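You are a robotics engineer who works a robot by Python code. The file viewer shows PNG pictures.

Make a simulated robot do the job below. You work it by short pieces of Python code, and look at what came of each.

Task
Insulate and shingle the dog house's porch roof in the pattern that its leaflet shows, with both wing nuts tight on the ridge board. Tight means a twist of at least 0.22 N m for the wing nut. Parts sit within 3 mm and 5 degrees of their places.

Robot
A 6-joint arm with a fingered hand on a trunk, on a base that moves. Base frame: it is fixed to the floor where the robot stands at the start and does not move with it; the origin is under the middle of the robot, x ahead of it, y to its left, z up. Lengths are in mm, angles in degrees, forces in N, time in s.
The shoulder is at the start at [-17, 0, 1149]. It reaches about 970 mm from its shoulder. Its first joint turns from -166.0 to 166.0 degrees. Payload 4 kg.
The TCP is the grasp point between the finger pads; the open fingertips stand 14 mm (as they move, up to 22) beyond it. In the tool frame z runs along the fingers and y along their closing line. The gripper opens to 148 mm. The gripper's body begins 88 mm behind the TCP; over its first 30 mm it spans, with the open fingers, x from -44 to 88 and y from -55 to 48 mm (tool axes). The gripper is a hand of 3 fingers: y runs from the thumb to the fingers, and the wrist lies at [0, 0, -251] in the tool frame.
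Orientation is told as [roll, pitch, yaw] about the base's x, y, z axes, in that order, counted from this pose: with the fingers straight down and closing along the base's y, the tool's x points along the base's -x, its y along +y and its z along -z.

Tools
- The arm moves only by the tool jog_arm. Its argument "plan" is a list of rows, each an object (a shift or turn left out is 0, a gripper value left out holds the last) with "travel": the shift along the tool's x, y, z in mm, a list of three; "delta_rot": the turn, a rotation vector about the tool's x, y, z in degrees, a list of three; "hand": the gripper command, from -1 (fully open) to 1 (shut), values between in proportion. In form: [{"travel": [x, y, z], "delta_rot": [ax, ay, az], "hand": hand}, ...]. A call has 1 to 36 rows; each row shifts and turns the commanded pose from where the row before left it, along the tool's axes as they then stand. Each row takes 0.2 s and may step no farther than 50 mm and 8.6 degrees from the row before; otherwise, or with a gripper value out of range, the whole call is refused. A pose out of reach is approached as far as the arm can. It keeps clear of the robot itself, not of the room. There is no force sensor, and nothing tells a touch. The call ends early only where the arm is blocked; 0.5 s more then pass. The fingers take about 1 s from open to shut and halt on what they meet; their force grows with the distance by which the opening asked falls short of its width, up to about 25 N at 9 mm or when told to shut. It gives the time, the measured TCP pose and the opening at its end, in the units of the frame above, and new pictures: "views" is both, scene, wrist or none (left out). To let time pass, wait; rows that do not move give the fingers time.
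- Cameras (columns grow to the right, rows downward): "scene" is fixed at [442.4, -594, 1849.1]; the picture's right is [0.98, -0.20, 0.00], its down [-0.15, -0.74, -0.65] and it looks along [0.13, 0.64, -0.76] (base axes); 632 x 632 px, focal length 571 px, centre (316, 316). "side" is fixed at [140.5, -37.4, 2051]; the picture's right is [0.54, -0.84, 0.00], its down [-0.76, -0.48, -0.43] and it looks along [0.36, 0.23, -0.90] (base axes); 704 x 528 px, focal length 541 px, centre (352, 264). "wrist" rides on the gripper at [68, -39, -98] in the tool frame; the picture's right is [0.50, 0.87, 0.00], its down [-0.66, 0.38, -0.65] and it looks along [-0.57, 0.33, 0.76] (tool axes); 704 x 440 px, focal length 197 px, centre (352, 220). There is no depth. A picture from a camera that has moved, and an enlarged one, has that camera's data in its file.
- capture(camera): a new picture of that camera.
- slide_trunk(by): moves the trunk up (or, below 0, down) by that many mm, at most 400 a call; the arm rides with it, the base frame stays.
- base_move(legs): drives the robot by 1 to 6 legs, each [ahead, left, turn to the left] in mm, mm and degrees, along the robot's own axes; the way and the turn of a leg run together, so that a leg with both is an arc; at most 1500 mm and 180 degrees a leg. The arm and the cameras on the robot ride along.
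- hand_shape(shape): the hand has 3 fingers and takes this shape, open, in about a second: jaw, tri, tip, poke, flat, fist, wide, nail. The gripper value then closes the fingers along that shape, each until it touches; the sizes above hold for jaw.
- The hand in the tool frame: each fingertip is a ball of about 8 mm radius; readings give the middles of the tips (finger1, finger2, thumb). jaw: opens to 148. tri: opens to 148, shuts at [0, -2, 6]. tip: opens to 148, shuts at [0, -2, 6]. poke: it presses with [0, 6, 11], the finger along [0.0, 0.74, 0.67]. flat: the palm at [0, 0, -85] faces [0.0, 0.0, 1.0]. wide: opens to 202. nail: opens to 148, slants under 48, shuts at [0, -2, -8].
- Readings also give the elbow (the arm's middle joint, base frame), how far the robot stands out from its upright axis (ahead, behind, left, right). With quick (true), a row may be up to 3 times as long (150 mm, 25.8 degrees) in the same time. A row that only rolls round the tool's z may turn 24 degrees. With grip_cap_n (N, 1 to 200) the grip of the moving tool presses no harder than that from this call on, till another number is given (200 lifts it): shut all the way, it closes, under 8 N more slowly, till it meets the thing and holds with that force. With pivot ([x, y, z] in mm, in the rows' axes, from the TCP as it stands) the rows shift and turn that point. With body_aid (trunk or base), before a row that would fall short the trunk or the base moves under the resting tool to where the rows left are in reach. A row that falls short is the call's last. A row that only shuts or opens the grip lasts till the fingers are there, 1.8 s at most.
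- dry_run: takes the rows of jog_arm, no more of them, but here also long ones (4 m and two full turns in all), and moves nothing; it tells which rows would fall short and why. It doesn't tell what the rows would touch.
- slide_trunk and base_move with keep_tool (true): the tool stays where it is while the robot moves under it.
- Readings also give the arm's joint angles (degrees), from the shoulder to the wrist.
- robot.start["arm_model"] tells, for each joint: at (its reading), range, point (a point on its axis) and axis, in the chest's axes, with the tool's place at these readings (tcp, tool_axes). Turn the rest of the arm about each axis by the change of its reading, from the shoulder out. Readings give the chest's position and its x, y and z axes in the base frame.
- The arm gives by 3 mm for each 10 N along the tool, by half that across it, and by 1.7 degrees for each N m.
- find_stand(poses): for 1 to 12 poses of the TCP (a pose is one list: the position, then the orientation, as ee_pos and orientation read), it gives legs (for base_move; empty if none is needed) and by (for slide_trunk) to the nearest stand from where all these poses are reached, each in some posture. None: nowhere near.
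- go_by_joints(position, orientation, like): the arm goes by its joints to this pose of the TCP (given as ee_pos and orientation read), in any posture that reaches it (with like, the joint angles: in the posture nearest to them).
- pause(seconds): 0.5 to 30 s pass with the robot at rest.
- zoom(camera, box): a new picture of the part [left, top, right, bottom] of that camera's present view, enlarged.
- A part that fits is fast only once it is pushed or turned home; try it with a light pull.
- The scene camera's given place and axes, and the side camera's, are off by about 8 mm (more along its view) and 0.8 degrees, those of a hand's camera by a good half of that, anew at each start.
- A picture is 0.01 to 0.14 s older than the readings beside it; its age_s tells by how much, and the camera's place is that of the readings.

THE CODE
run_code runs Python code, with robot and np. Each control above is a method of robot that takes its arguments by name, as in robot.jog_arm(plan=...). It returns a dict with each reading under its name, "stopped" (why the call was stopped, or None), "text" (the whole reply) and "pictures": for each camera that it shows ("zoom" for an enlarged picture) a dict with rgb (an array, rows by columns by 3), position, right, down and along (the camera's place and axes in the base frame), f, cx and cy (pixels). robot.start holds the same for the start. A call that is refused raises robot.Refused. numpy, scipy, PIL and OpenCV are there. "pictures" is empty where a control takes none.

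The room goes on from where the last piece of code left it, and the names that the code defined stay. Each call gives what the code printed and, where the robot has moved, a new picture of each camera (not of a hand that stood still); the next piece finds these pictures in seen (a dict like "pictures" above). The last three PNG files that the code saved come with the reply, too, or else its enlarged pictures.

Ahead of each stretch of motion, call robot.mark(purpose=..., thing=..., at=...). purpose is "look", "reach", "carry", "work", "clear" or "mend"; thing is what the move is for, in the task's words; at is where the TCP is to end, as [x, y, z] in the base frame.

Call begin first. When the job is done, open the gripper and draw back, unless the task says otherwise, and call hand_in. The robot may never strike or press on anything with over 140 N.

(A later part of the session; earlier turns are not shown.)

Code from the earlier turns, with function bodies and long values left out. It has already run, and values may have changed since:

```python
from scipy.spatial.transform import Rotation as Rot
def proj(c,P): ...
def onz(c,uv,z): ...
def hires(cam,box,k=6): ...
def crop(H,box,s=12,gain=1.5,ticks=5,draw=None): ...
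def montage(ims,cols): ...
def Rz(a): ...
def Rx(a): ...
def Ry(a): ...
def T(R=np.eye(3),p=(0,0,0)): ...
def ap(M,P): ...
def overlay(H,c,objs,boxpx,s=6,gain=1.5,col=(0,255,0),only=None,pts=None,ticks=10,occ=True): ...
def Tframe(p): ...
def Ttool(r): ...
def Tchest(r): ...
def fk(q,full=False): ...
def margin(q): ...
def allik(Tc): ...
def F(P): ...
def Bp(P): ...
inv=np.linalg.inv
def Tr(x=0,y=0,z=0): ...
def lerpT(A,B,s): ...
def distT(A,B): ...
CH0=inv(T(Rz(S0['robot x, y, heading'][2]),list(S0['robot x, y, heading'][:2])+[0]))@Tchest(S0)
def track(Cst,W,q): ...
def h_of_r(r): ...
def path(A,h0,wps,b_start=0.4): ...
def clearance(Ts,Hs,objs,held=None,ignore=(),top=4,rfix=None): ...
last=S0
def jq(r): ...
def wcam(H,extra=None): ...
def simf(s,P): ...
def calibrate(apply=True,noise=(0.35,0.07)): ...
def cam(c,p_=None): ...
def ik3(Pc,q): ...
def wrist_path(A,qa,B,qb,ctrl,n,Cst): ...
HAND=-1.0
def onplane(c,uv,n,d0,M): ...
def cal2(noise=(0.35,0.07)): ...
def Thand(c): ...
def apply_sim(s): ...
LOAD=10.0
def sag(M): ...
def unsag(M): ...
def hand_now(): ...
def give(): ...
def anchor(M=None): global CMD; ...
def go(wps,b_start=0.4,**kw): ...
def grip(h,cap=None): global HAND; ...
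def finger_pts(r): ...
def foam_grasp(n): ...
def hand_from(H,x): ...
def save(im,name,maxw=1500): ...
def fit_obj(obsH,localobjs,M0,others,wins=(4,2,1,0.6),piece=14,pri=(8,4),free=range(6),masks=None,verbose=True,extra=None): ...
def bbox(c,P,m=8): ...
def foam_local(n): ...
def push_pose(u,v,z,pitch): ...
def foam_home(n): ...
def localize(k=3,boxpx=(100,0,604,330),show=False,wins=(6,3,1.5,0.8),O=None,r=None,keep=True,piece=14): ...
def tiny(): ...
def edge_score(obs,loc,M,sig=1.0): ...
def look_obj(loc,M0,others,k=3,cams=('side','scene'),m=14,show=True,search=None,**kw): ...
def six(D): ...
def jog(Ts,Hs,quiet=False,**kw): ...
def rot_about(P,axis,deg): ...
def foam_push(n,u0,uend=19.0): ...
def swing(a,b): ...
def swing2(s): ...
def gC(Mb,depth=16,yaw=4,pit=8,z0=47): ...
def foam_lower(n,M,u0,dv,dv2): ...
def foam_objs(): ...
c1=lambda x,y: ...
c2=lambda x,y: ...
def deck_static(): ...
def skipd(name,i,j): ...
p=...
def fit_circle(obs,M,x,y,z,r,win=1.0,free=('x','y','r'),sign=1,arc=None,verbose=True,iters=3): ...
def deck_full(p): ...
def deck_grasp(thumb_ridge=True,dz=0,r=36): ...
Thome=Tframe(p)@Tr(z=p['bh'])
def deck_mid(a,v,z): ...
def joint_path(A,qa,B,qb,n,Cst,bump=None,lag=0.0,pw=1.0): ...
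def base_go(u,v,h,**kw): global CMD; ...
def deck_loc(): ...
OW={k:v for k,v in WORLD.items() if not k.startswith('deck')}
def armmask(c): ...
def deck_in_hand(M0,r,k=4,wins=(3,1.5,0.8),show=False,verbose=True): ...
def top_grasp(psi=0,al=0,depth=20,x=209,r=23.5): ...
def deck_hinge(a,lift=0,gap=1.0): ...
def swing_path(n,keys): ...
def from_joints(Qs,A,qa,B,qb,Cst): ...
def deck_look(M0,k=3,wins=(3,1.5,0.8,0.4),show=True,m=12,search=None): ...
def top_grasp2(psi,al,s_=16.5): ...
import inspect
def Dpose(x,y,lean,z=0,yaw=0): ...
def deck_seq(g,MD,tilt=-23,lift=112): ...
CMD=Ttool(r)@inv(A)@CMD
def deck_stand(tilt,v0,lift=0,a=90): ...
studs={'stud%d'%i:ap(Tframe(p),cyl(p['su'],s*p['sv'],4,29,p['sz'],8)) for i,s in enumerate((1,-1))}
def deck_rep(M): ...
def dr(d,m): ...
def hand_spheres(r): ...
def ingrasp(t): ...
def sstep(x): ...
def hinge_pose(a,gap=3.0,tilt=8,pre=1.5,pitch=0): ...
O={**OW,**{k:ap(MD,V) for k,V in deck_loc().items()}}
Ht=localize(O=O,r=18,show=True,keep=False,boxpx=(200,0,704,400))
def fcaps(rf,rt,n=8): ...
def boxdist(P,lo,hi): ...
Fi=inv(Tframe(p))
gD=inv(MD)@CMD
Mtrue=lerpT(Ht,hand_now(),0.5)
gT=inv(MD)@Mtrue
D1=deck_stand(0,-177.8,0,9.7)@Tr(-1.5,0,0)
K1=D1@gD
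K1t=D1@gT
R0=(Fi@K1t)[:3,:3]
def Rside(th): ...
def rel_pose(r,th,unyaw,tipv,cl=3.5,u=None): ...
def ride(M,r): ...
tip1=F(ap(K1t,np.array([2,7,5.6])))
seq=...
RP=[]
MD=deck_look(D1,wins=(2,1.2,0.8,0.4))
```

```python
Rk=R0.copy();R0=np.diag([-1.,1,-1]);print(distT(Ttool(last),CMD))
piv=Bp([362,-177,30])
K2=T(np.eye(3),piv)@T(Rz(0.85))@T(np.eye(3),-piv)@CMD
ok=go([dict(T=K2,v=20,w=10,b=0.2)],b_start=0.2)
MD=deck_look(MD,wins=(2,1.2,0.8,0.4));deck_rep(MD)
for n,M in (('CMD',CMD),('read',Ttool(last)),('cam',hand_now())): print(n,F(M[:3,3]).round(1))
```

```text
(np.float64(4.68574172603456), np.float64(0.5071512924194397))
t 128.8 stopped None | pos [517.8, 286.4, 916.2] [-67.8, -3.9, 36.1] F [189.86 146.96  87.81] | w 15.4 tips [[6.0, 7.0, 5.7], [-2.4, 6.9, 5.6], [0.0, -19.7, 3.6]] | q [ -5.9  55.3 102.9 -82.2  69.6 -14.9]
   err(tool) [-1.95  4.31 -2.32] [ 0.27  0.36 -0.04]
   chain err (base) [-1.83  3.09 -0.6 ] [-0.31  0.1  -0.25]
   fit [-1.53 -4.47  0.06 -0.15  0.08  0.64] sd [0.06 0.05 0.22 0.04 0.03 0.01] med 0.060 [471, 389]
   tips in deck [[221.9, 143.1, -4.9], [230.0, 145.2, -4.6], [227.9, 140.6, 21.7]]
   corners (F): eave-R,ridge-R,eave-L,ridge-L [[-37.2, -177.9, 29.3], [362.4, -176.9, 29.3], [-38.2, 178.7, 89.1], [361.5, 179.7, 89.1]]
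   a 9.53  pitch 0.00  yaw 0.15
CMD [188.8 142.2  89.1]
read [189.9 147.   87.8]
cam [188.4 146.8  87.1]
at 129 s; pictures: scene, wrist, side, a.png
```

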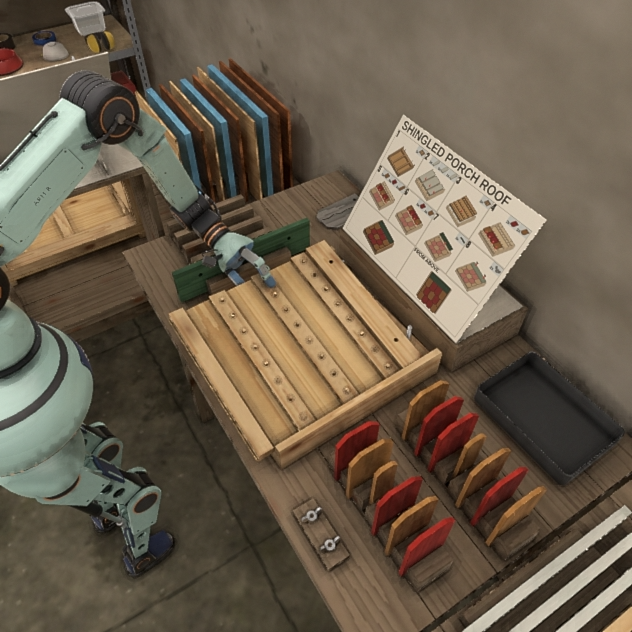

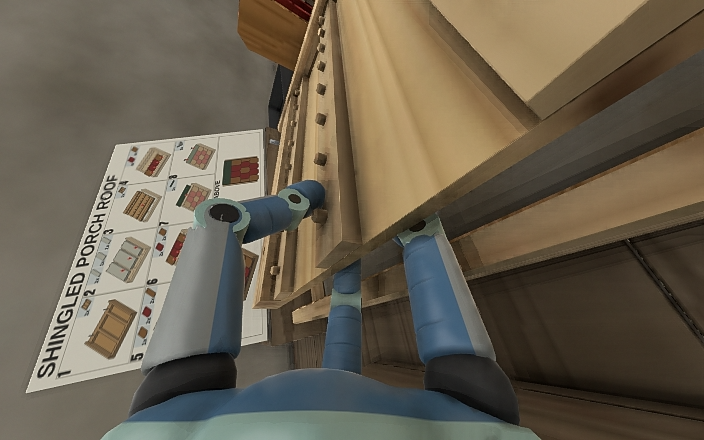

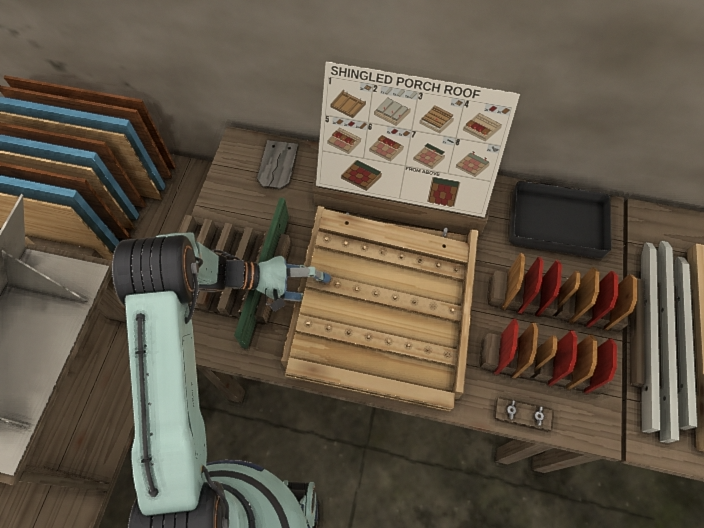

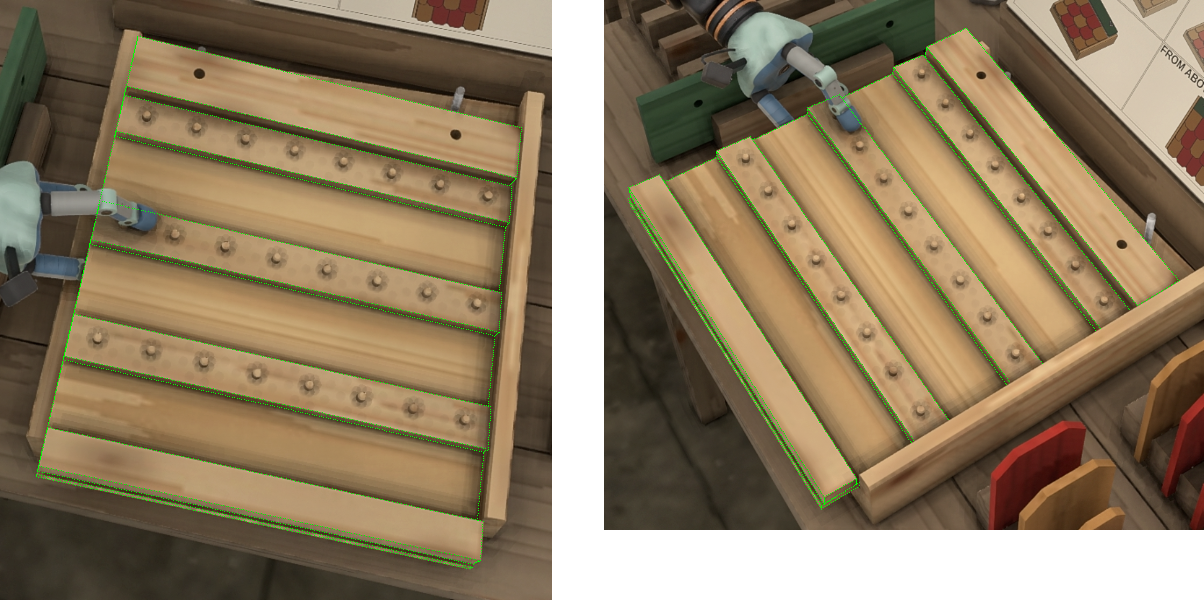

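```python
Rk=(Fi@CMD)[:3,:3]
def rel_pose(r,th,unyaw,tipv,cl=3.5,u=None):
    Rr=Rside(th);th0=np.degrees(np.arcsin(-Rk[2,2]));E=Rot.from_matrix(Rk@Rside(th0).T).as_rotvec()
    R=Rot.from_rotvec(E*(1-unyaw)).as_matrix()@Rr
    S=fcaps(r,max(r,21));Fg=np.vstack(S[:2]);tip=(S[0][0,:3]+S[1][0,:3])/2
    o=np.array([u,tipv,0])-R@tip
    for z in np.arange(120,30,-0.25):
        P=Fg[:,:3]@R.T+o+[0,0,z]
        if (boxdist(P,[0,181.8,0],[400,200,61])-Fg[:,3]).min()<cl:break
    return Tframe(p)@T(R,o+[0,0,z])
seq=[(22,23,0.1,141),(33,26,0.3,142),(44,30,0.55,145),(54,34,0.8,150),(63,38,1,158),(63,41,1,168),(63,42,1,178),(63,42,1,186),(63,42,1,193)]
RP=[rel_pose(r,th,uy,tv,cl=4.5,u=188.5) for r,th,uy,tv in seq];RH=[h_of_r(s[0]) for s in seq]
print([np.round(distT(a,b),1).tolist() for a,b in zip([CMD]+RP[:-1],RP)],np.round(RH,2))
robot.mark(purpose='clear',thing='deck',at=[round(float(x)) for x in RP[-1][:3,3]])
ok=jog(RP,RH)
MD=deck_look(deck_stand(0,-180,0,2)@Tr(-4,0,0),wins=(6,4,2,1.2,0.8,0.4));deck_rep(MD)
```

```text
[[1.5, 1.6], [2.7, 4.1], [1.4, 5.3], [1.2, 5.3], [4.8, 4.9], [9.7, 3.0], [11.1, 1.0], [8.0, 0.0], [7.0, 0.0]] [ 0.62  0.32  0.03 -0.24 -0.49 -0.49 -0.49 -0.49 -0.49]
t 131.7 stopped None | pos [505.8, 315.2, 928.5] [-47.8, 0.1, 22.3] F [189.76 178.15 100.11] | w 111.1 tips [[54.9, 32.2, 6.4], [-54.5, 32.3, 6.4], [0.4, -63.1, 6.0]] | q [ -3.6  48.9  94.1 -54.7  62.5 -36.6]
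   err(tool) [-1.26  3.09  1.4 ] [-0.2   0.16  0.01]
   chain err (base) [-0.57  0.17 -0.86] [ 0.14  0.27 -0.05]
   fit [-0.56 -0.07 -7.79 -2.14 -0.13 -0.02] sd [0.06 0.08 0.23 0.03 0.03 0.01] med 0.049 [445, 406]
   tips in deck [[172.3, 194.6, 42.9], [281.7, 194.6, 42.7], [226.8, 131.0, 113.8]]
   corners (F): eave-R,ridge-R,eave-L,ridge-L [[-37.6, -179.9, 28.5], [362.0, -180.0, 29.4], [-37.5, 181.7, 27.6], [362.2, 181.6, 28.5]]
   a -0.14  pitch 0.13  yaw -0.02
at 132 s; pictures: scene, wrist, side, a.png
```

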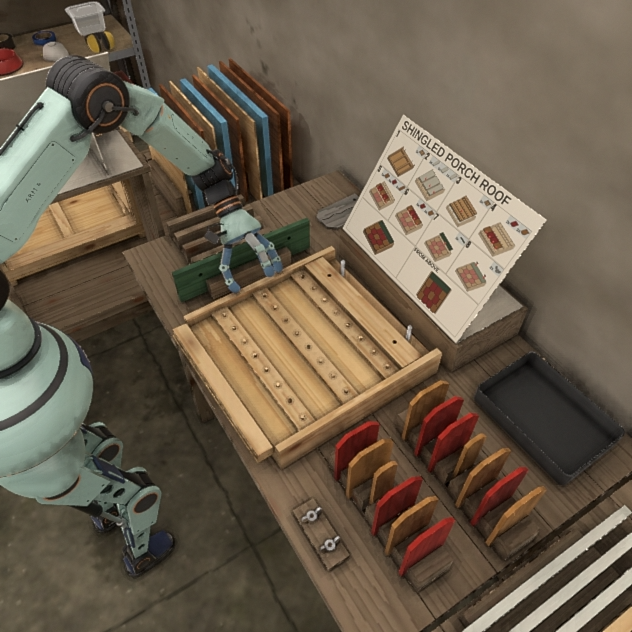

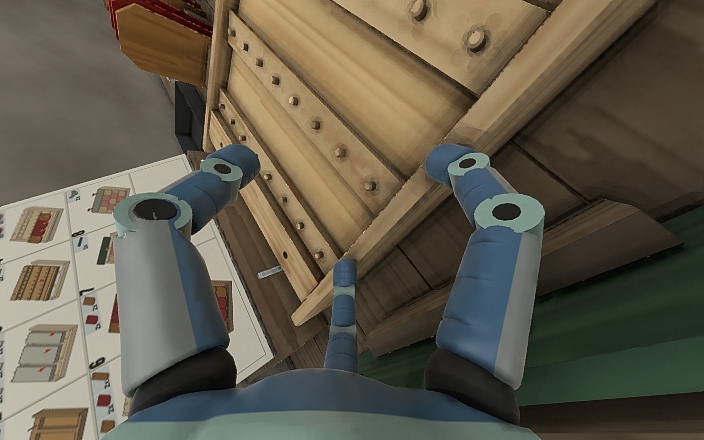

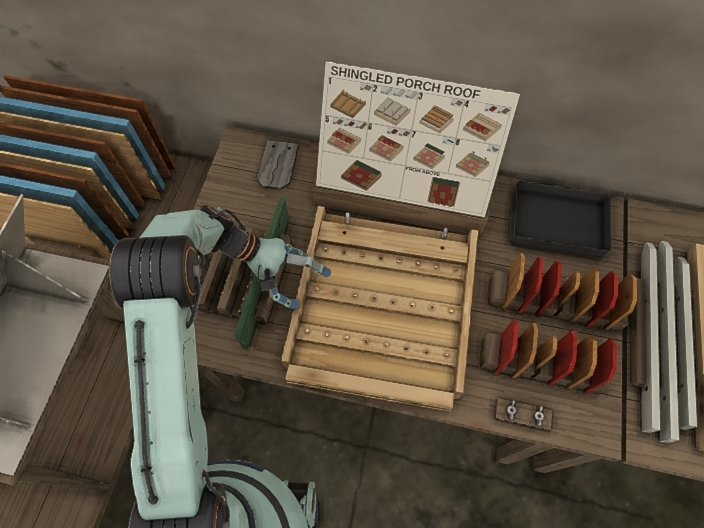

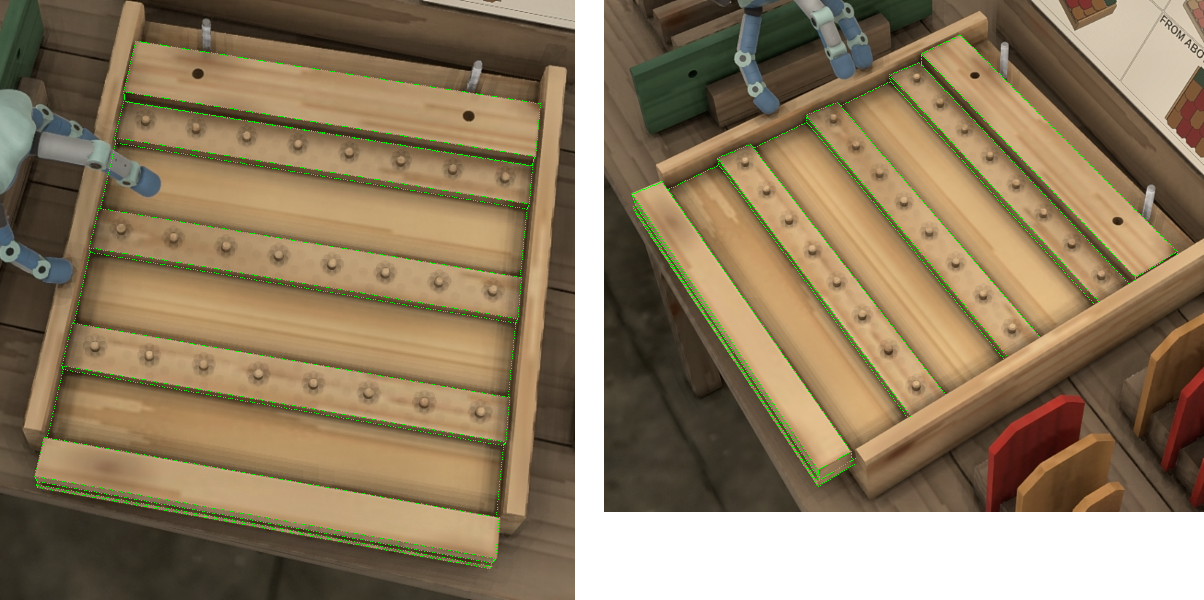

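```python
print(last['text'])
x,y,a=last['robot x, y, heading'];Tb=T(Rz(a),(x,y,0))
print('chest in base',(inv(Tb)@Tchest(last)).round(3));print(CH0.round(3))
M,ps,axs=fk(np.array([0,90,0,0,0,0.]),True);print(np.array(ps).round(1),M[:3,3])
ims=[]
for cn,b,k in (('scene',[0,300,320,632],3),('side',[60,330,460,528],2)):
    c=cam(cn);H=hires(cn,b,k=k)
    def dr(d,m):
        for z,rad,col in ((0,260,(255,0,0)),(820,260,(0,255,255)),(820,160,(255,255,0))):
            P=ap(Tb,np.array([[rad*np.cos(t),rad*np.sin(t),z] for t in np.linspace(0,2*np.pi,120)]))
            for q in m(proj(c,P)): d.ellipse([q[0]-1,q[1]-1,q[0]+1,q[1]+1],fill=col)
        for z in range(0,1200,100):
            q=m(proj(c,ap(Tb,np.array([[0,0,z]]))))[0];d.text((q[0],q[1]),str(z),fill=(255,0,255))
    ims.append(crop(H,b,k,1.6,20,dr))
save(montage(ims,2),'a.png')
```

```text
time_s: 131.7
ee_pos: [505.8, 315.2, 928.5]
orientation: [-47.8, 0.1, 22.3]
width: 111.1
shape: jaw
fingertips: [[54.9, 32.2, 6.4], [-54.5, 32.3, 6.4], [0.4, -63.1, 6.0]]
joint angles: [-3.6, 48.9, 0.0, 94.1, -54.7, 62.5, -36.6]
elbow: [261.1, 352.8, 1364.8]
joints allow a turn about the tool's z of: [200.0, -130.0]
trunk travel left (down, up): [-316.0, 1.0]
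robot x, y, heading: [2.6, 167.7, 32.7]
stands out: [594.0, 260.0, 336.0, 260.0]
chest position: [-26.8, 149.6, 1170.7]
chest axes: [[0.84, 0.5383, -0.0682], [-0.5395, 0.842, 0.0], [0.0574, 0.0368, 0.9977]]
chest in base [[   1.      0.      0.07  -34.52]
 [  -0.      1.     -0.      0.65]
 [  -0.07   -0.      1.   1170.7 ]
 [   0.      0.      0.      1.  ]]
[[   0.99   -0.      0.1   -43.71]
 [   0.      1.      0.      3.12]
 [  -0.1     0.      0.99 1151.2 ]
 [   0.      0.      0.      1.  ]]
[[  30.     0.  -167.5]
 [  30.     0.     0. ]
 [ 404.4    0.   -38. ]
 [ 515.1    0.1   -0. ]
 [ 750.1    0.1   -0. ]
 [ 820.1    0.1   -0. ]] [1000.76    0.13   -0.01]
at 132 s; pictures: a.png
```

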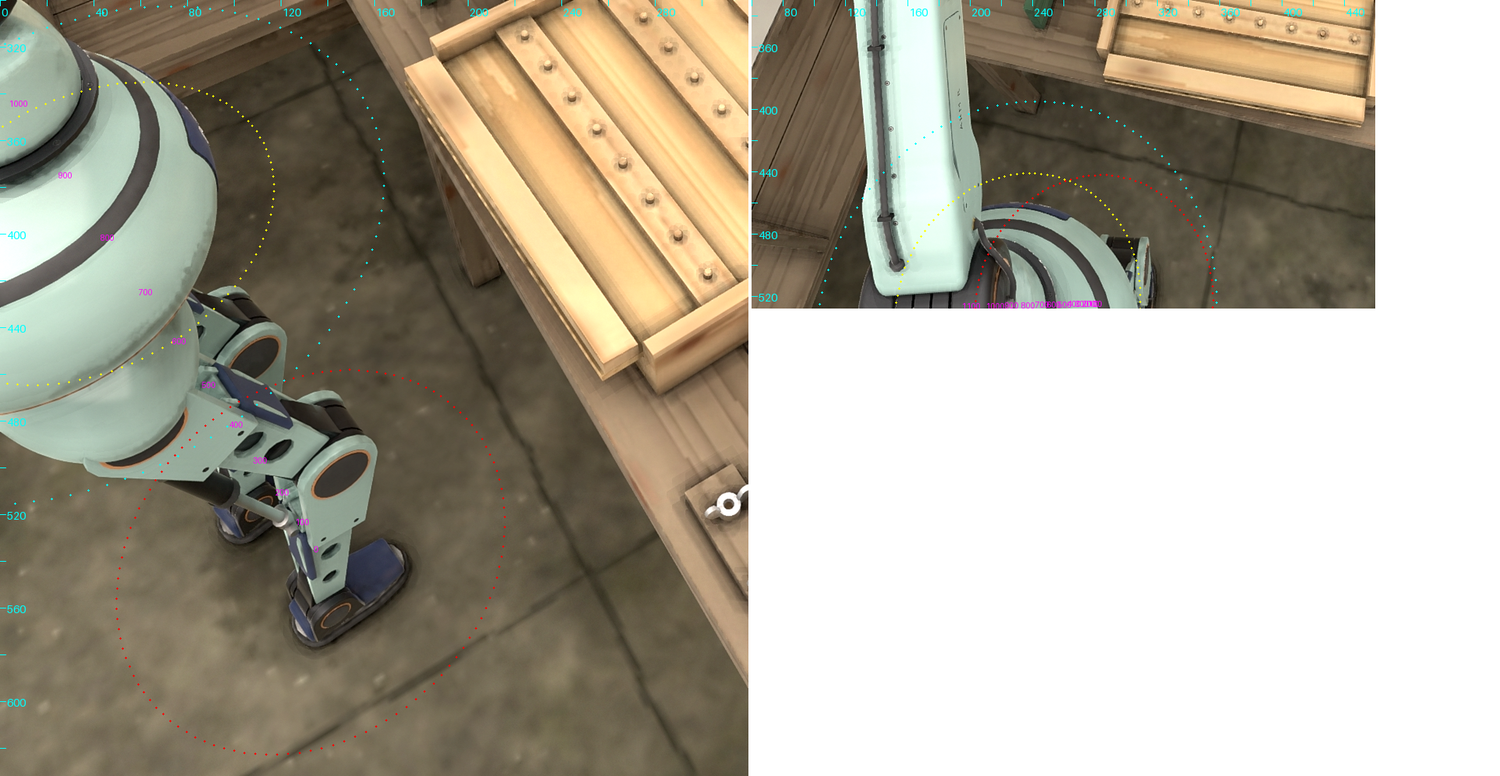

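```python
print('left leg foot',F(onz(cam('scene'),(205,420),0)),F(onz(cam('side'),(238,400),0)))
print('right legs',F(onz(cam('side'),(502,462),0)),F(onz(cam('side'),(540,470),0)))
Hs1=hires('side',[160,340,640,528],k=3);Hs2=hires('scene',[120,300,400,632],k=3)
save(montage([crop(Hs1,[160,340,640,528],2.2,2.5,20),crop(Hs2,[120,300,400,632],2.2,2.5,20)],2),'a.png')
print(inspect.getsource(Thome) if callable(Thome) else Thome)
```

```text
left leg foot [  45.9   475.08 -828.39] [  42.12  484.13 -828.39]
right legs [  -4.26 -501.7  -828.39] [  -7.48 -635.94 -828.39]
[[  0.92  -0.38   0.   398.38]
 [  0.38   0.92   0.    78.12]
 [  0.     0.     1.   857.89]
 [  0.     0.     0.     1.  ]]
at 132 s; pictures: a.png
```

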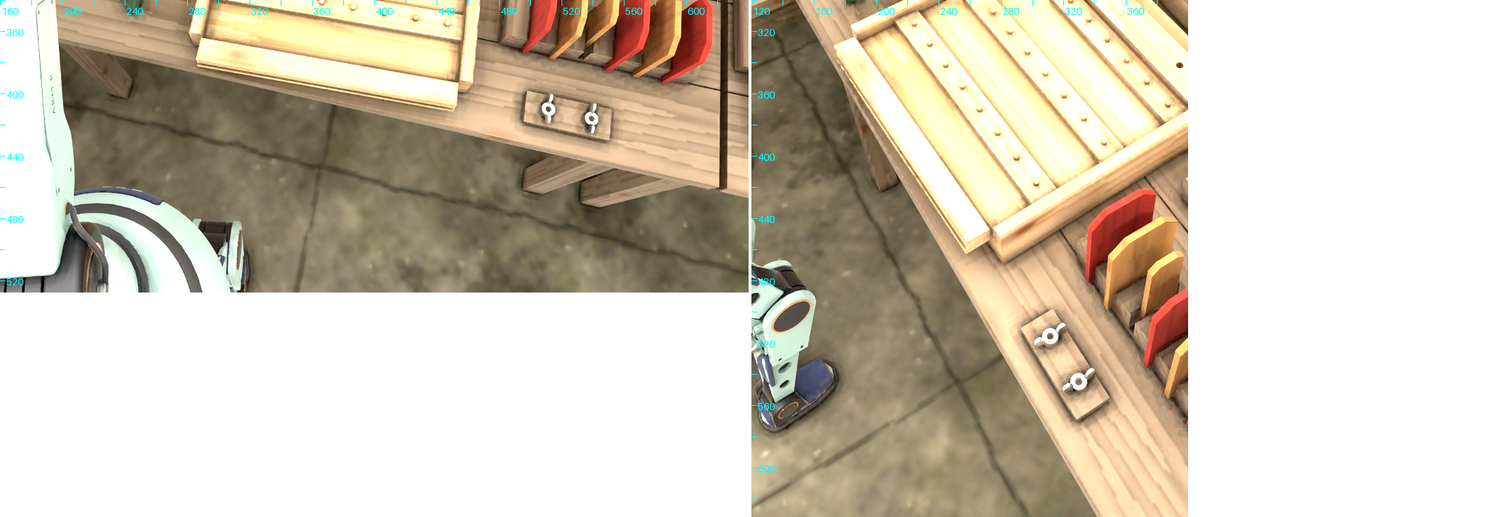

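```python
def chest_at(u,v,h,dz=0):
    P=Bp([u,v,0]);return T(Rz(p['fa']+h),(P[0],P[1],dz))@CH1
CH1=inv(Tb)@Tchest(last)
MD=Thome@Tr(-37.6,0.85,0)
xb2=p['db0']+2*p['dbp'];r2=(p['dL']-xb2+16)/1.5
Rv_=np.array([[0,1,0],[1,0,0],[0,0,-1.]])   # tool x=+v, y=+u, z down
def blockgrasp(lean,press=0.5):
    th=np.array([xb2-8,0,p['dt']+8-press]);R=Ry(lean)@Rv_
    return T(R,th-R@np.array([0,-r2,6]))
g3=blockgrasp(1.0)
print(r2,g3[:3,3],ap(g3,np.array([0,r2/2,6])))
def deck_pitch(ang,ue,v=0):
    """ridge end raised by ang; ue = where the eave edge is along u"""
    if ue>=0: return Thome@Tr(ue,v,0)@T(Ry(-ang))
    return Thome@Tr(0,v,0)@T(Ry(-ang))@Tr(ue,0,0)
W=[Tr(0,0,100)@MD@g3,MD@g3]+[deck_pitch(a,ue)@g3 for a,ue in ((4,-37),(9,-37),(9,-15),(9,4.6),(6,2),(3,0.5),(0,0))]
for u in (-312,-300):
  for h in (10,0):
    Cst=chest_at(u,0,h);S=allik(inv(Cst)@W[0]);q=min(S,key=lambda s:np.abs(s-jq(last)).max());Q=track(Cst,W,q)
    print(u,h,None if Q is None else Q[[0,1,3,5,-1]].round(0).tolist())
```

```text
72.98263335214051 [371.25   0.    21.53] [407.63   0.    14.89]
-312 10 [[10.0, 51.0, 62.0, 1.0, 64.0, -0.0], [10.0, 60.0, 62.0, 1.0, 55.0, -0.0], [10.0, 48.0, 78.0, 1.0, 42.0, -1.0], [10.0, 54.0, 64.0, 1.0, 50.0, -0.0], [10.0, 67.0, 46.0, 1.0, 64.0, -0.0]]
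-312 0 [[-0.0, 51.0, 62.0, -0.0, 64.0, 0.0], [-0.0, 60.0, 62.0, -0.0, 55.0, 0.0], [0.0, 48.0, 78.0, 0.0, 42.0, -0.0], [0.0, 54.0, 64.0, 0.0, 50.0, -0.0], [0.0, 67.0, 46.0, 0.0, 64.0, -0.0]]
-300 10 [[10.0, 49.0, 66.0, 1.0, 62.0, -0.0], [10.0, 58.0, 67.0, 1.0, 53.0, -0.0], [10.0, 46.0, 81.0, 1.0, 41.0, -1.0], [10.0, 52.0, 69.0, 1.0, 48.0, -1.0], [10.0, 65.0, 52.0, 1.0, 61.0, -0.0]]
-300 0 [[-0.0, 49.0, 66.0, -0.0, 62.0, 0.0], [-0.0, 58.0, 67.0, -0.0, 53.0, 0.0], [0.0, 46.0, 81.0, 0.0, 41.0, -0.0], [0.0, 52.0, 69.0, 0.0, 48.0, -0.0], [0.0, 65.0, 52.0, 0.0, 61.0, -0.0]]
at 132 s; pictures: none, as the robot has not moved
```

```python
g3=blockgrasp(2.0);G=MD@g3
x,y,a=last['robot x, y, heading'];dB=Bp([-314,0,0])-np.array([x,y,Bp([0,0,0])[2]])
pre=Tr(0,0,85)@G;pre0=Tr(*(-dB))@pre
wp1=Tr(0,0,45)@lerpT(CMD,pre0,0.12)
Ts,Hs=path(CMD,HAND,[dict(T=wp1,v=150,b=0.4),dict(T=pre0,v=200,w=40,b=0.4,h=h_of_r(80))],b_start=0.3)
OD={**OW,**studs,**{k:ap(MD,V) for k,V in deck_loc().items()}}
print(len(Ts),clearance(Ts,Hs,OD,top=4));Q=track(Tchest(last),Ts,jq(last));print(min(margin(q) for q in Q),Q[-1],np.abs(np.diff(Q,axis=0)).max(0))
print(clearance([Tr(*(dB*s))@pre0 for s in np.linspace(0,1,12)],[Hs[-1]]*12,OD,top=3))
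```

```text
15 [(('hand', 'railL'), (12.4, 0, 0)), (('hand', 'ridge'), (13.3, 7, 0)), (('hand', 'deckB1'), (21.7, 0, 0)), (('hand', 'deckB2'), (23.5, 0, 6))]
41.336150347160284 [10.21 53.67 59.64  0.77 64.85 -0.31] [1.18 1.68 4.57 5.   2.48 4.29]
[(('hand', 'ridge'), (27.2, 0, 0)), (('hand', 'stud0'), (35.6, 11, 0)), (('hand', 'stud1'), (36.7, 11, 6))]
at 132 s; pictures: none, as the robot has not moved
```

```python
robot.mark(purpose='reach',thing='deck',at=[round(float(x)) for x in G[:3,3]])
Ts,Hs=path(CMD,HAND,[dict(T=Tr(0,0,60)@lerpT(CMD,pre0,0.12),v=170,b=0.4),dict(T=pre0,v=200,w=40,b=0.4,h=h_of_r(80))],b_start=0.3)
ok=jog(Ts,Hs)
if ok:
    base_go(-314,0,last['robot x, y, heading'][2]-p['fa'])
    Ht=localize(O=OD,r=80,show=True,keep=False,boxpx=(60,0,644,330))
    for n,M in (('CMD',CMD),('read',Ttool(last)),('cam',hand_now()),('true',Ht)): print(n,F(M[:3,3]).round(1),np.degrees(Rot.from_matrix(M[:3,:3]@pre[:3,:3].T).as_rotvec()).round(2))
```

```text
t 135.1 stopped None | pos [601.2, 415.3, 962.7] [-1.6, 0.0, -67.5] F [316.14 234.28 134.31] | w 143.2 tips [[69.0, 39.5, 5.6], [-69.9, 40.1, 6.4], [-0.1, -79.5, 6.4]] | q [10.3 53.5 60.2  0.7 64.2 -0.5]
   err(tool) [-0.4   0.13  3.44] [-0.4  -0.   -0.07]
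   chain err (base) [-1.27 -1.48 -1.25] [ 0.14 -0.26  0.15]
t 137.8 stopped None | pos [705.5, 202.3, 962.6] [-1.6, -0.2, -68.1] F [331.27  -2.4  134.21] | w 143.2 tips [[69.0, 39.5, 5.6], [-69.9, 40.1, 6.4], [-0.1, -79.5, 6.4]] | q [10.3 53.5 60.2  0.7 64.2 -0.5]
   base at [-315.11    6.84] 9.668524930601603 trunk [-316.0, 1.0]
   view [ 0.03 -1.2  -1.01 -0.18 -0.15 -0.06] sd [0.17 0.19 0.09 0.04 0.04 0.02] med 0.124 240
CMD [331.2  -2.  134.7] [-0.19 -0.08 -0.6 ]
read [331.3  -2.4 134.2] [-0.03 -0.45 -0.53]
cam [331.2  -2.8 131.5] [ 0.06 -0.38 -0.46]
true [330.3  -1.8 131.8] [-0.17 -0.43 -0.51]
at 138 s; pictures: scene, wrist, side, a.png
```

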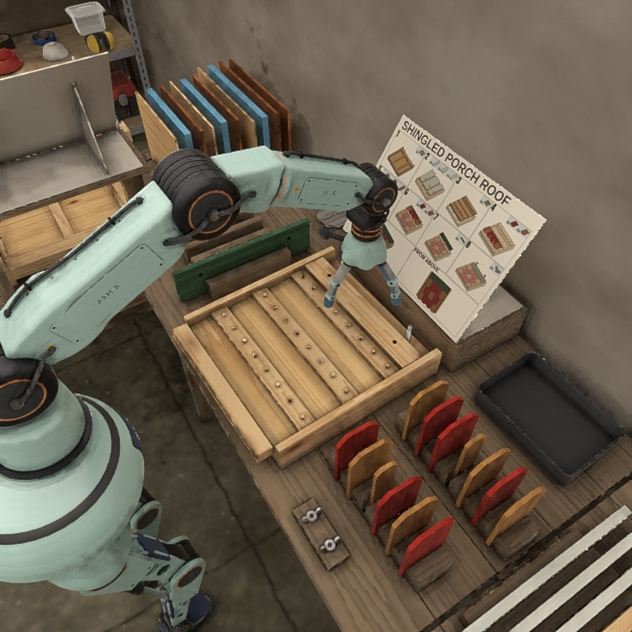

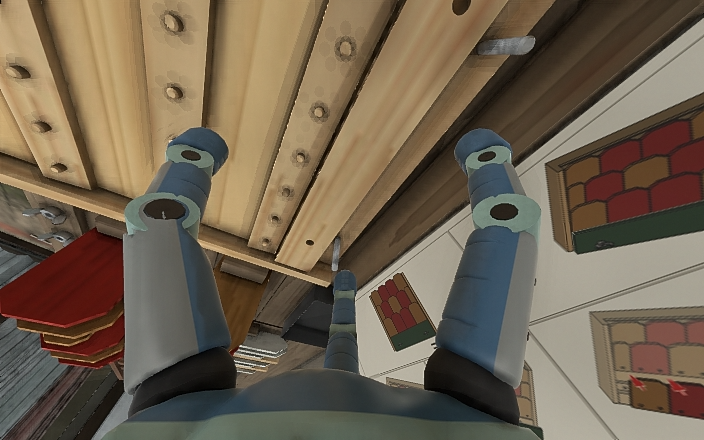

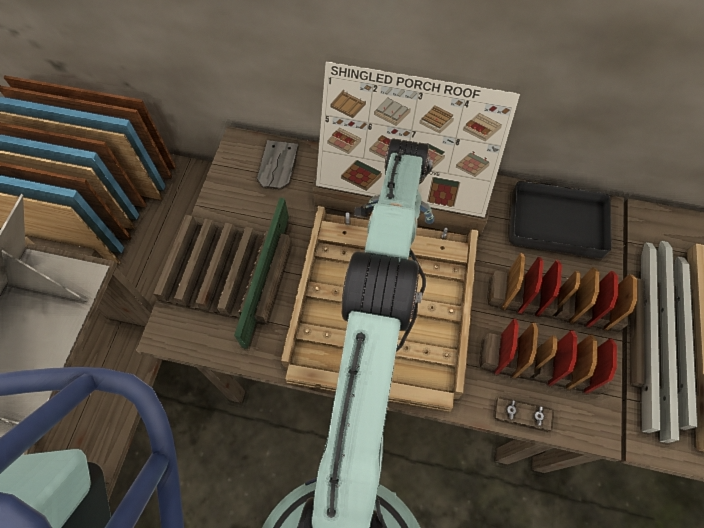

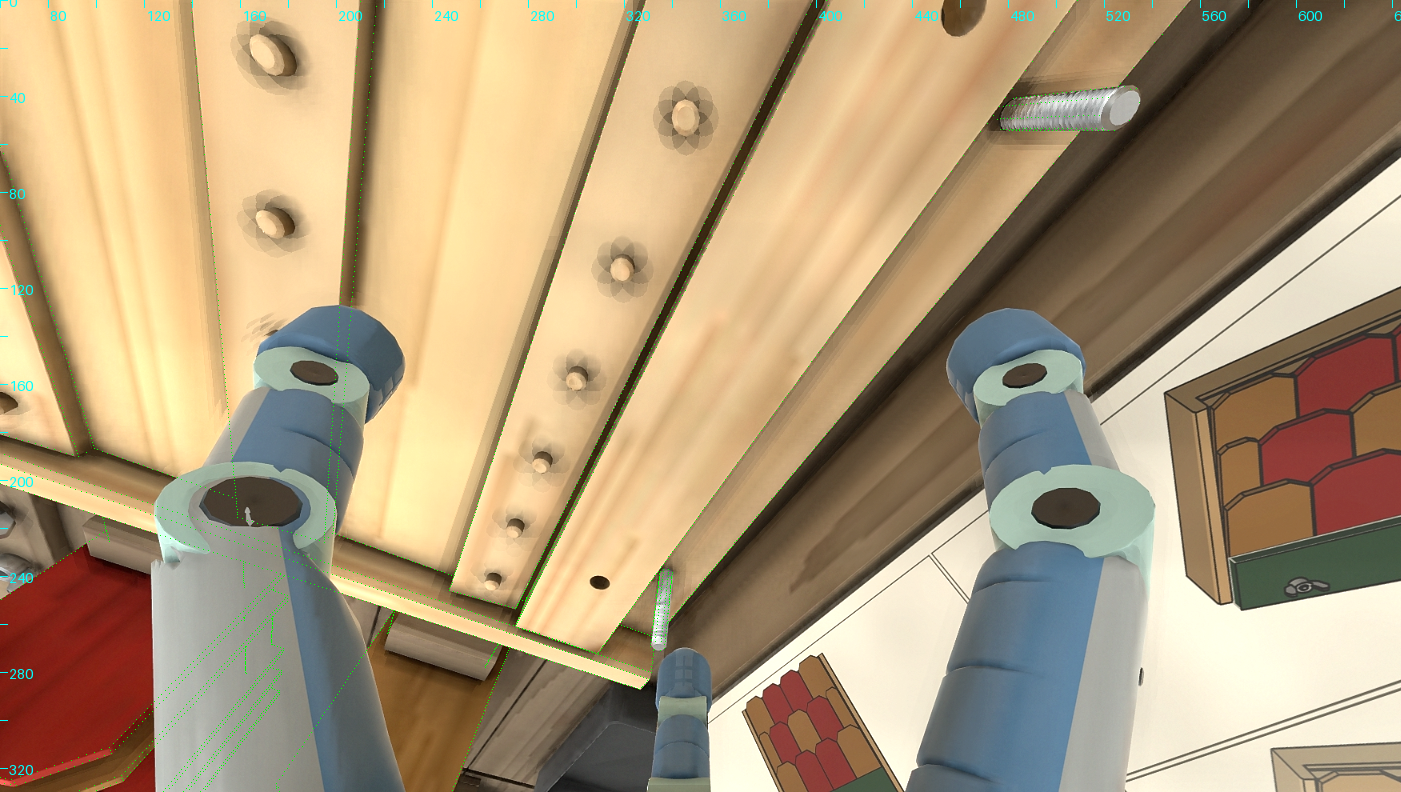

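```python
CMD=lerpT(Ht,hand_now(),0.5)
ok=go([dict(T=Tr(0,0,25)@G,v=130,b=0.25),dict(T=G,v=50,b=0.3)],b_start=0.3)
if ok:
    print('give',give())
    grip(1,200);print('give',give())
    MD=deck_look(MD,wins=(3,2,1.2,0.8,0.4),show=False);deck_rep(MD)
    Hw=hires('wrist',(100,60,604,340),k=3);save(overlay(Hw,wcam(Hw),{k:ap(MD,V) for k,V in deck_loc().items()},[100,60,604,340],s=2.8,gain=1.3,ticks=0),'a.png')
```

```text
t 139.5 stopped None | pos [709.9, 205.5, 880.6] [-2.1, 0.2, -67.6] F [336.56  -1.13  52.21] | w 143.2 tips [[69.0, 39.5, 5.6], [-69.9, 40.1, 6.4], [-0.1, -79.5, 6.4]] | q [10.  61.7 58.   1.  58.6 -1. ]
   err(tool) [-1.98  2.8   0.44] [0.1  0.2  0.02]
   chain err (base) [ 2.78 -0.89 -0.08] [0.12 0.21 0.01]
give (array([ 0.5, -2. , -0.1]), array([-0.06,  0.05,  0.04]))
t 140.8 stopped None | pos [710.1, 206.6, 879.4] [-2.1, 0.2, -67.5] F [337.16  -0.18  51.01] | w 123.1 tips [[61.3, 35.6, 6.4], [-56.8, 33.7, 5.0], [0.1, -73.9, 5.8]] | q [10.  61.6 58.   1.  58.6 -1.1]
give (array([-0.83, -2.06, -1.44]), array([-0.12,  0.04,  0.01]))
   fit [-0.19 -0.16 -0.55 -0.1  -0.03 -0.  ] sd [0.05 0.08 0.2  0.03 0.03 0.01] med 0.055 [192, 386]
   tips in deck [[408.2, 59.7, 13.1], [406.5, -58.5, 13.9], [298.8, -1.7, 17.2]]
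   corners (F): eave-R,ridge-R,eave-L,ridge-L [[-37.8, -180.1, 29.3], [361.9, -180.1, 29.5], [-37.8, 181.5, 28.6], [361.9, 181.5, 28.8]]
   a -0.10  pitch 0.03  yaw -0.00
at 141 s; pictures: scene, wrist, side, a.png
```

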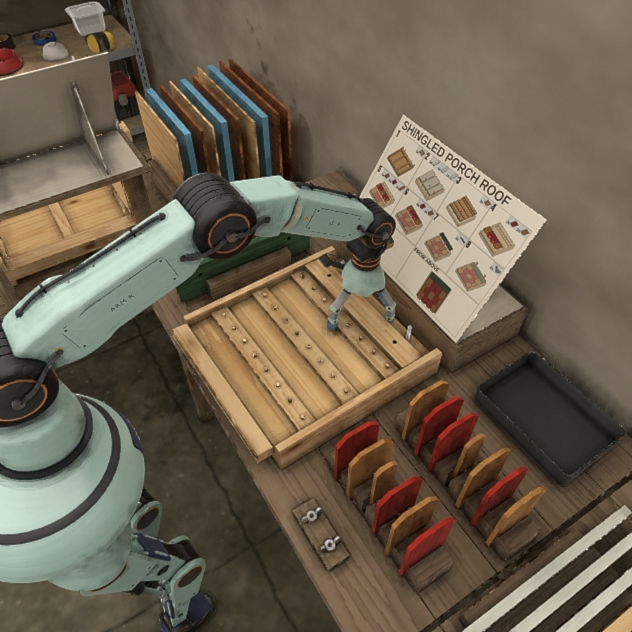

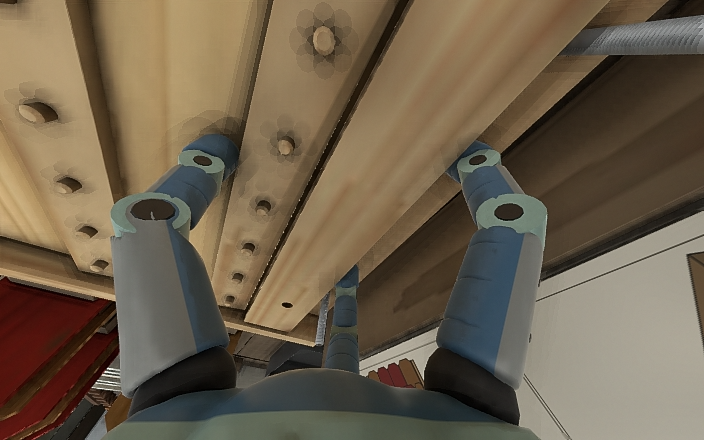

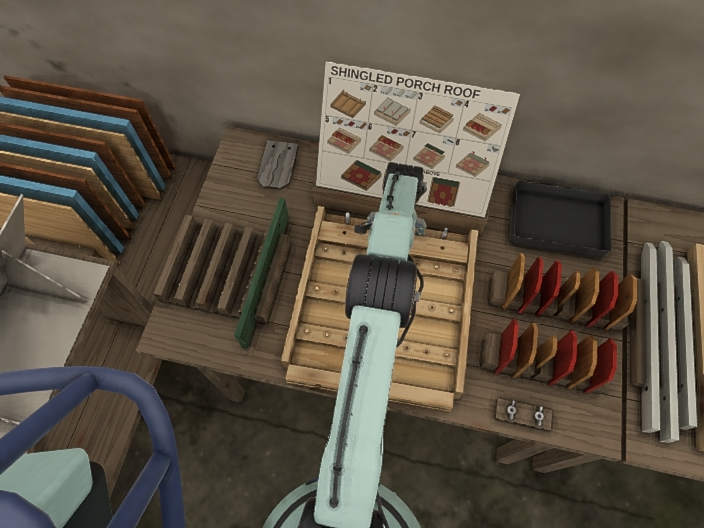

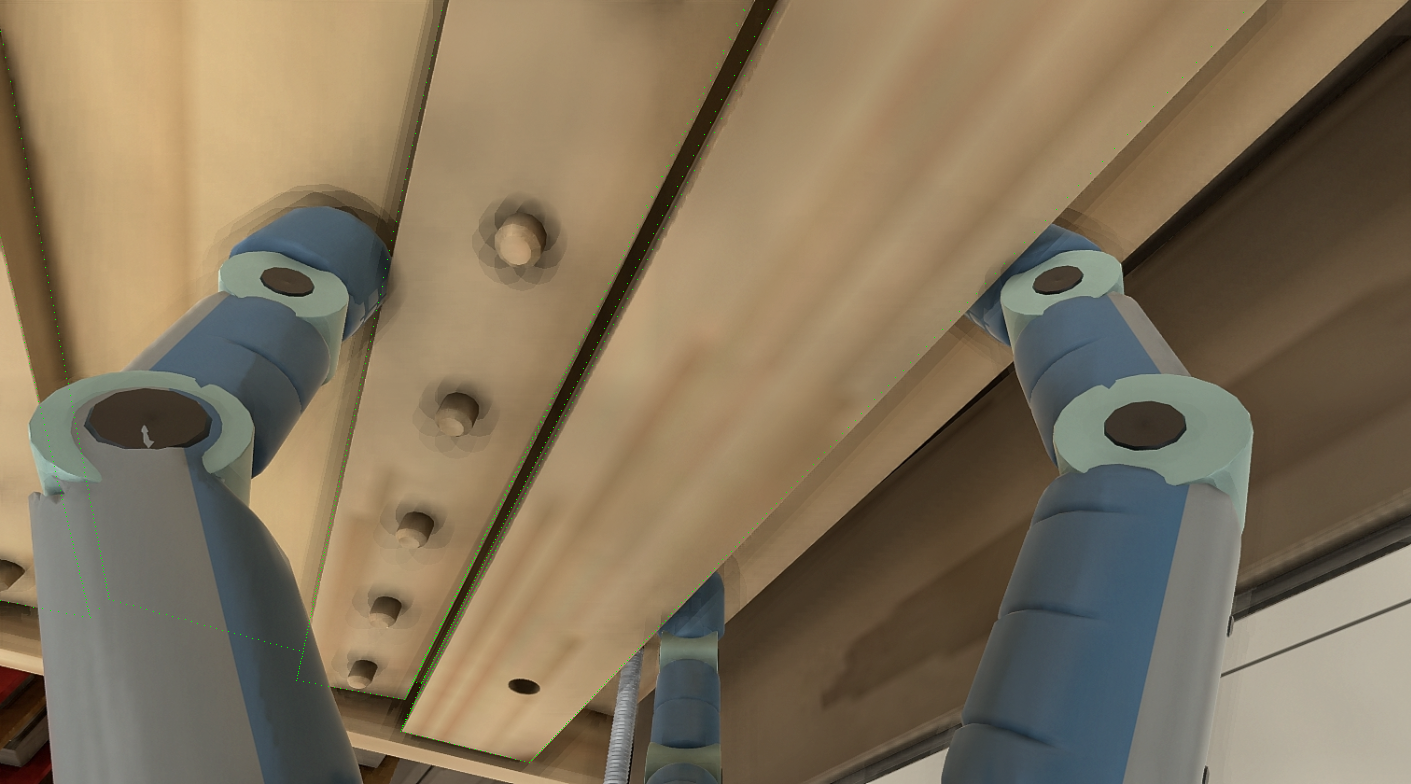

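```python
MD0=deck_pitch(0,-37.8,0.7);gD=inv(MD0)@CMD
Dv=deck_pitch(9.6,5.3,0.2)
robot.mark(purpose='carry',thing='deck',at=[round(float(x)) for x in (Thome@gD)[:3,3]])
ok=go([dict(T=deck_pitch(4.8,-37.8,0.5)@gD,v=60,b=0.2),dict(T=deck_pitch(9.8,-37,0.2)@gD,v=70,b=0.3),dict(T=Dv@gD,v=55,b=0.3)],b_start=0.4)
MD=deck_look(Dv,wins=(4,3,2,1.2,0.8,0.4));deck_rep(MD)
print('holes',[F(ap(MD,np.array([376.6,s*120,0]))).round(1).tolist() for s in (1,-1)])
```

```text
t 143.7 stopped None | pos [740.0, 217.5, 942.9] [7.3, 0.2, -67.6] F [368.96  -1.52 114.51] | w 17.5 tips [[15.9, 8.5, 6.5], [-13.9, 8.1, 5.8], [-0.2, -21.7, 5.8]] | q [10.1 54.8 61.3  1.2 52.7 -1.1]
   err(tool) [-1.87  0.92  0.01] [0.3  0.19 0.06]
   chain err (base) [ 1.05 -1.46  0.54] [0.05 0.39 0.01]
   fit [-1.51 -0.71 -8.09  1.23 -0.62 -0.02] sd [0.14 0.22 0.87 0.14 0.16 0.05] med 0.151 [120, 258]
   tips in deck [[381.4, 16.6, 18.5], [381.0, -13.2, 19.7], [351.2, 0.5, 21.0]]
   corners (F): eave-R,ridge-R,eave-L,ridge-L [[5.8, -181.3, 17.5], [399.1, -181.4, 88.4], [4.5, 180.3, 25.1], [397.9, 180.1, 96.0]]
   a 1.23  pitch 10.22  yaw -0.02
holes [[375.4, 119.3, 90.7], [376.2, -120.6, 85.6]]
at 146 s; pictures: scene, wrist, side, a.png
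```

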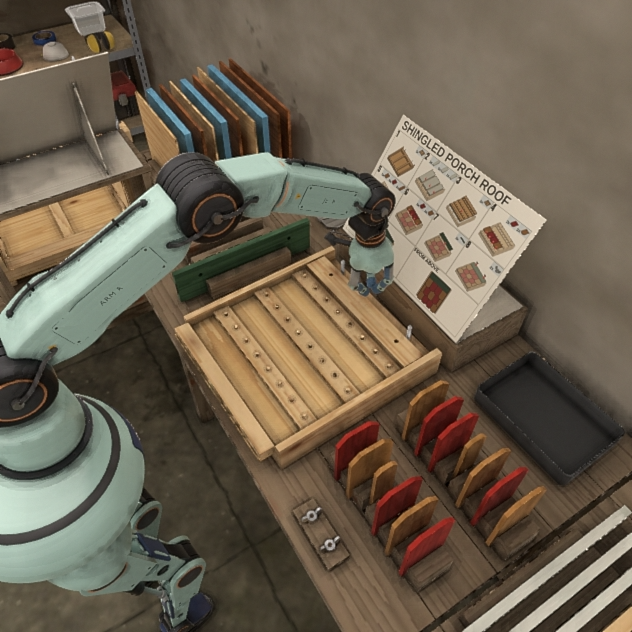

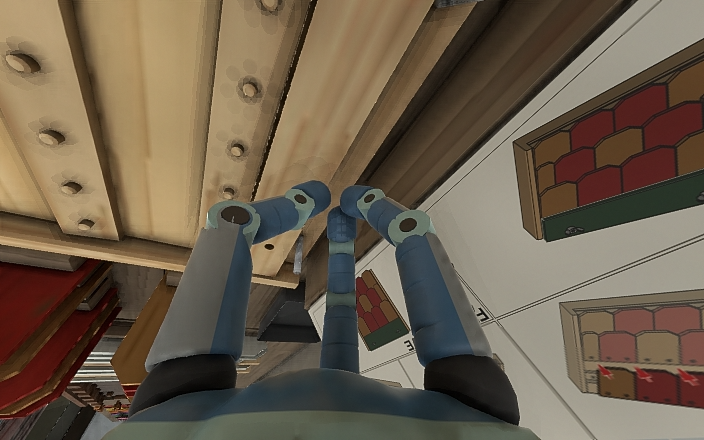

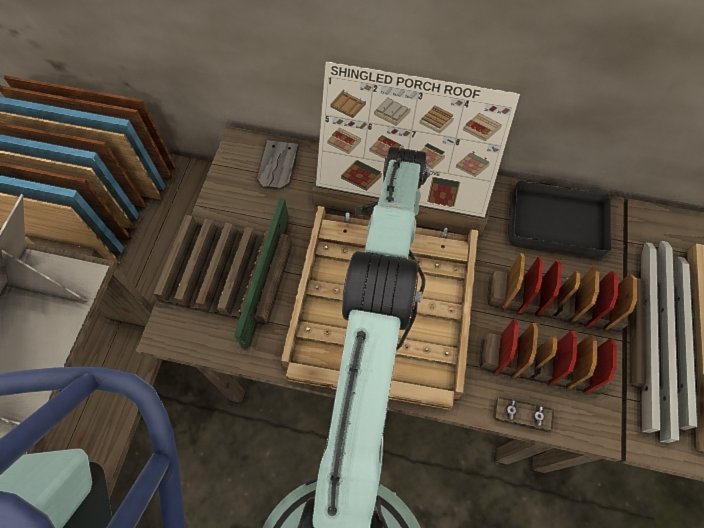

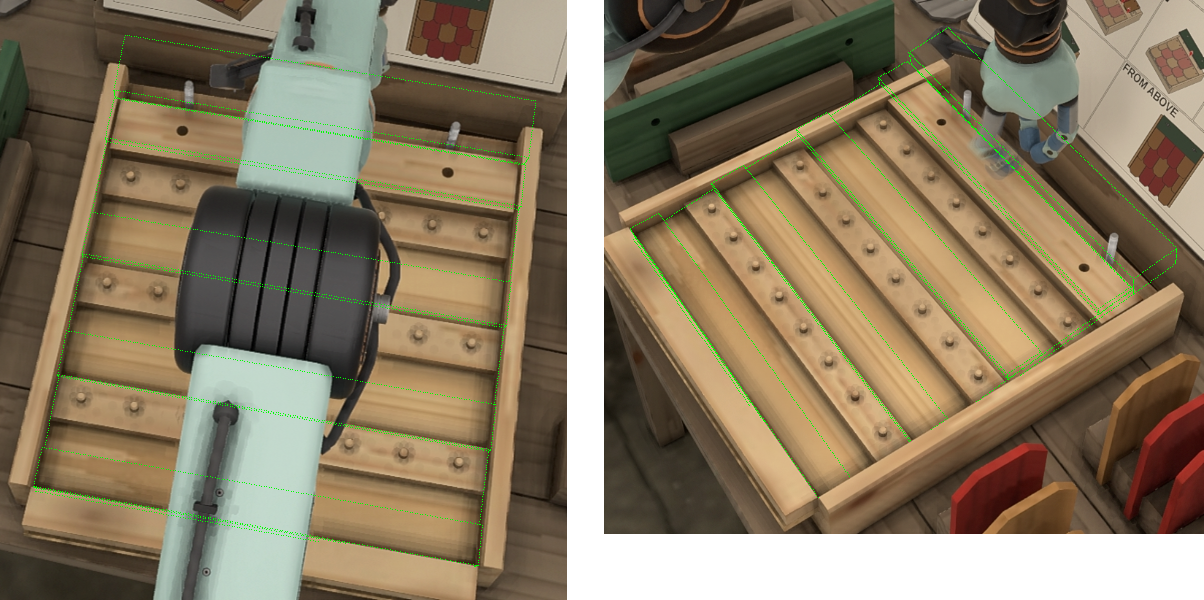

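```python
r=robot.capture(camera='wrist');print(r['text'])
MD=deck_look(deck_pitch(0,-35,0.7),wins=(4,3,2,1.2,0.8,0.4));deck_rep(MD)
ims=[]
for cn in ('side','scene'):
    c=cam(cn)
    for s in (1,-1):
        P=ap(Tframe(p),np.array([[376.7,s*120,60.]]));q=proj(c,P)[0];b=[int(q[0]-22),int(q[1]-22),int(q[0]+22),int(q[1]+22)]
        ims.append(overlay(hires(cn,b,k=6),c,{**OW,**studs,**{k:ap(MD,V) for k,V in deck_loc().items()}},b,s=9,gain=1.3,ticks=0))
save(montage(ims,4),'b.png')
```

```text
taken
   fit [ 1.51  0.1  -0.74 -0.08 -0.06 -0.11] sd [0.05 0.09 0.2  0.03 0.03 0.01] med 0.053 [174, 390]
   tips in deck [[410.7, 15.4, 78.3], [410.3, -14.4, 78.9], [380.7, -0.7, 75.1]]
   corners (F): eave-R,ridge-R,eave-L,ridge-L [[-33.8, -180.0, 29.0], [365.8, -180.8, 29.4], [-33.1, 181.6, 28.5], [366.5, 180.8, 28.9]]
   a -0.08  pitch 0.06  yaw -0.11
at 146 s; pictures: a.png, b.png
```

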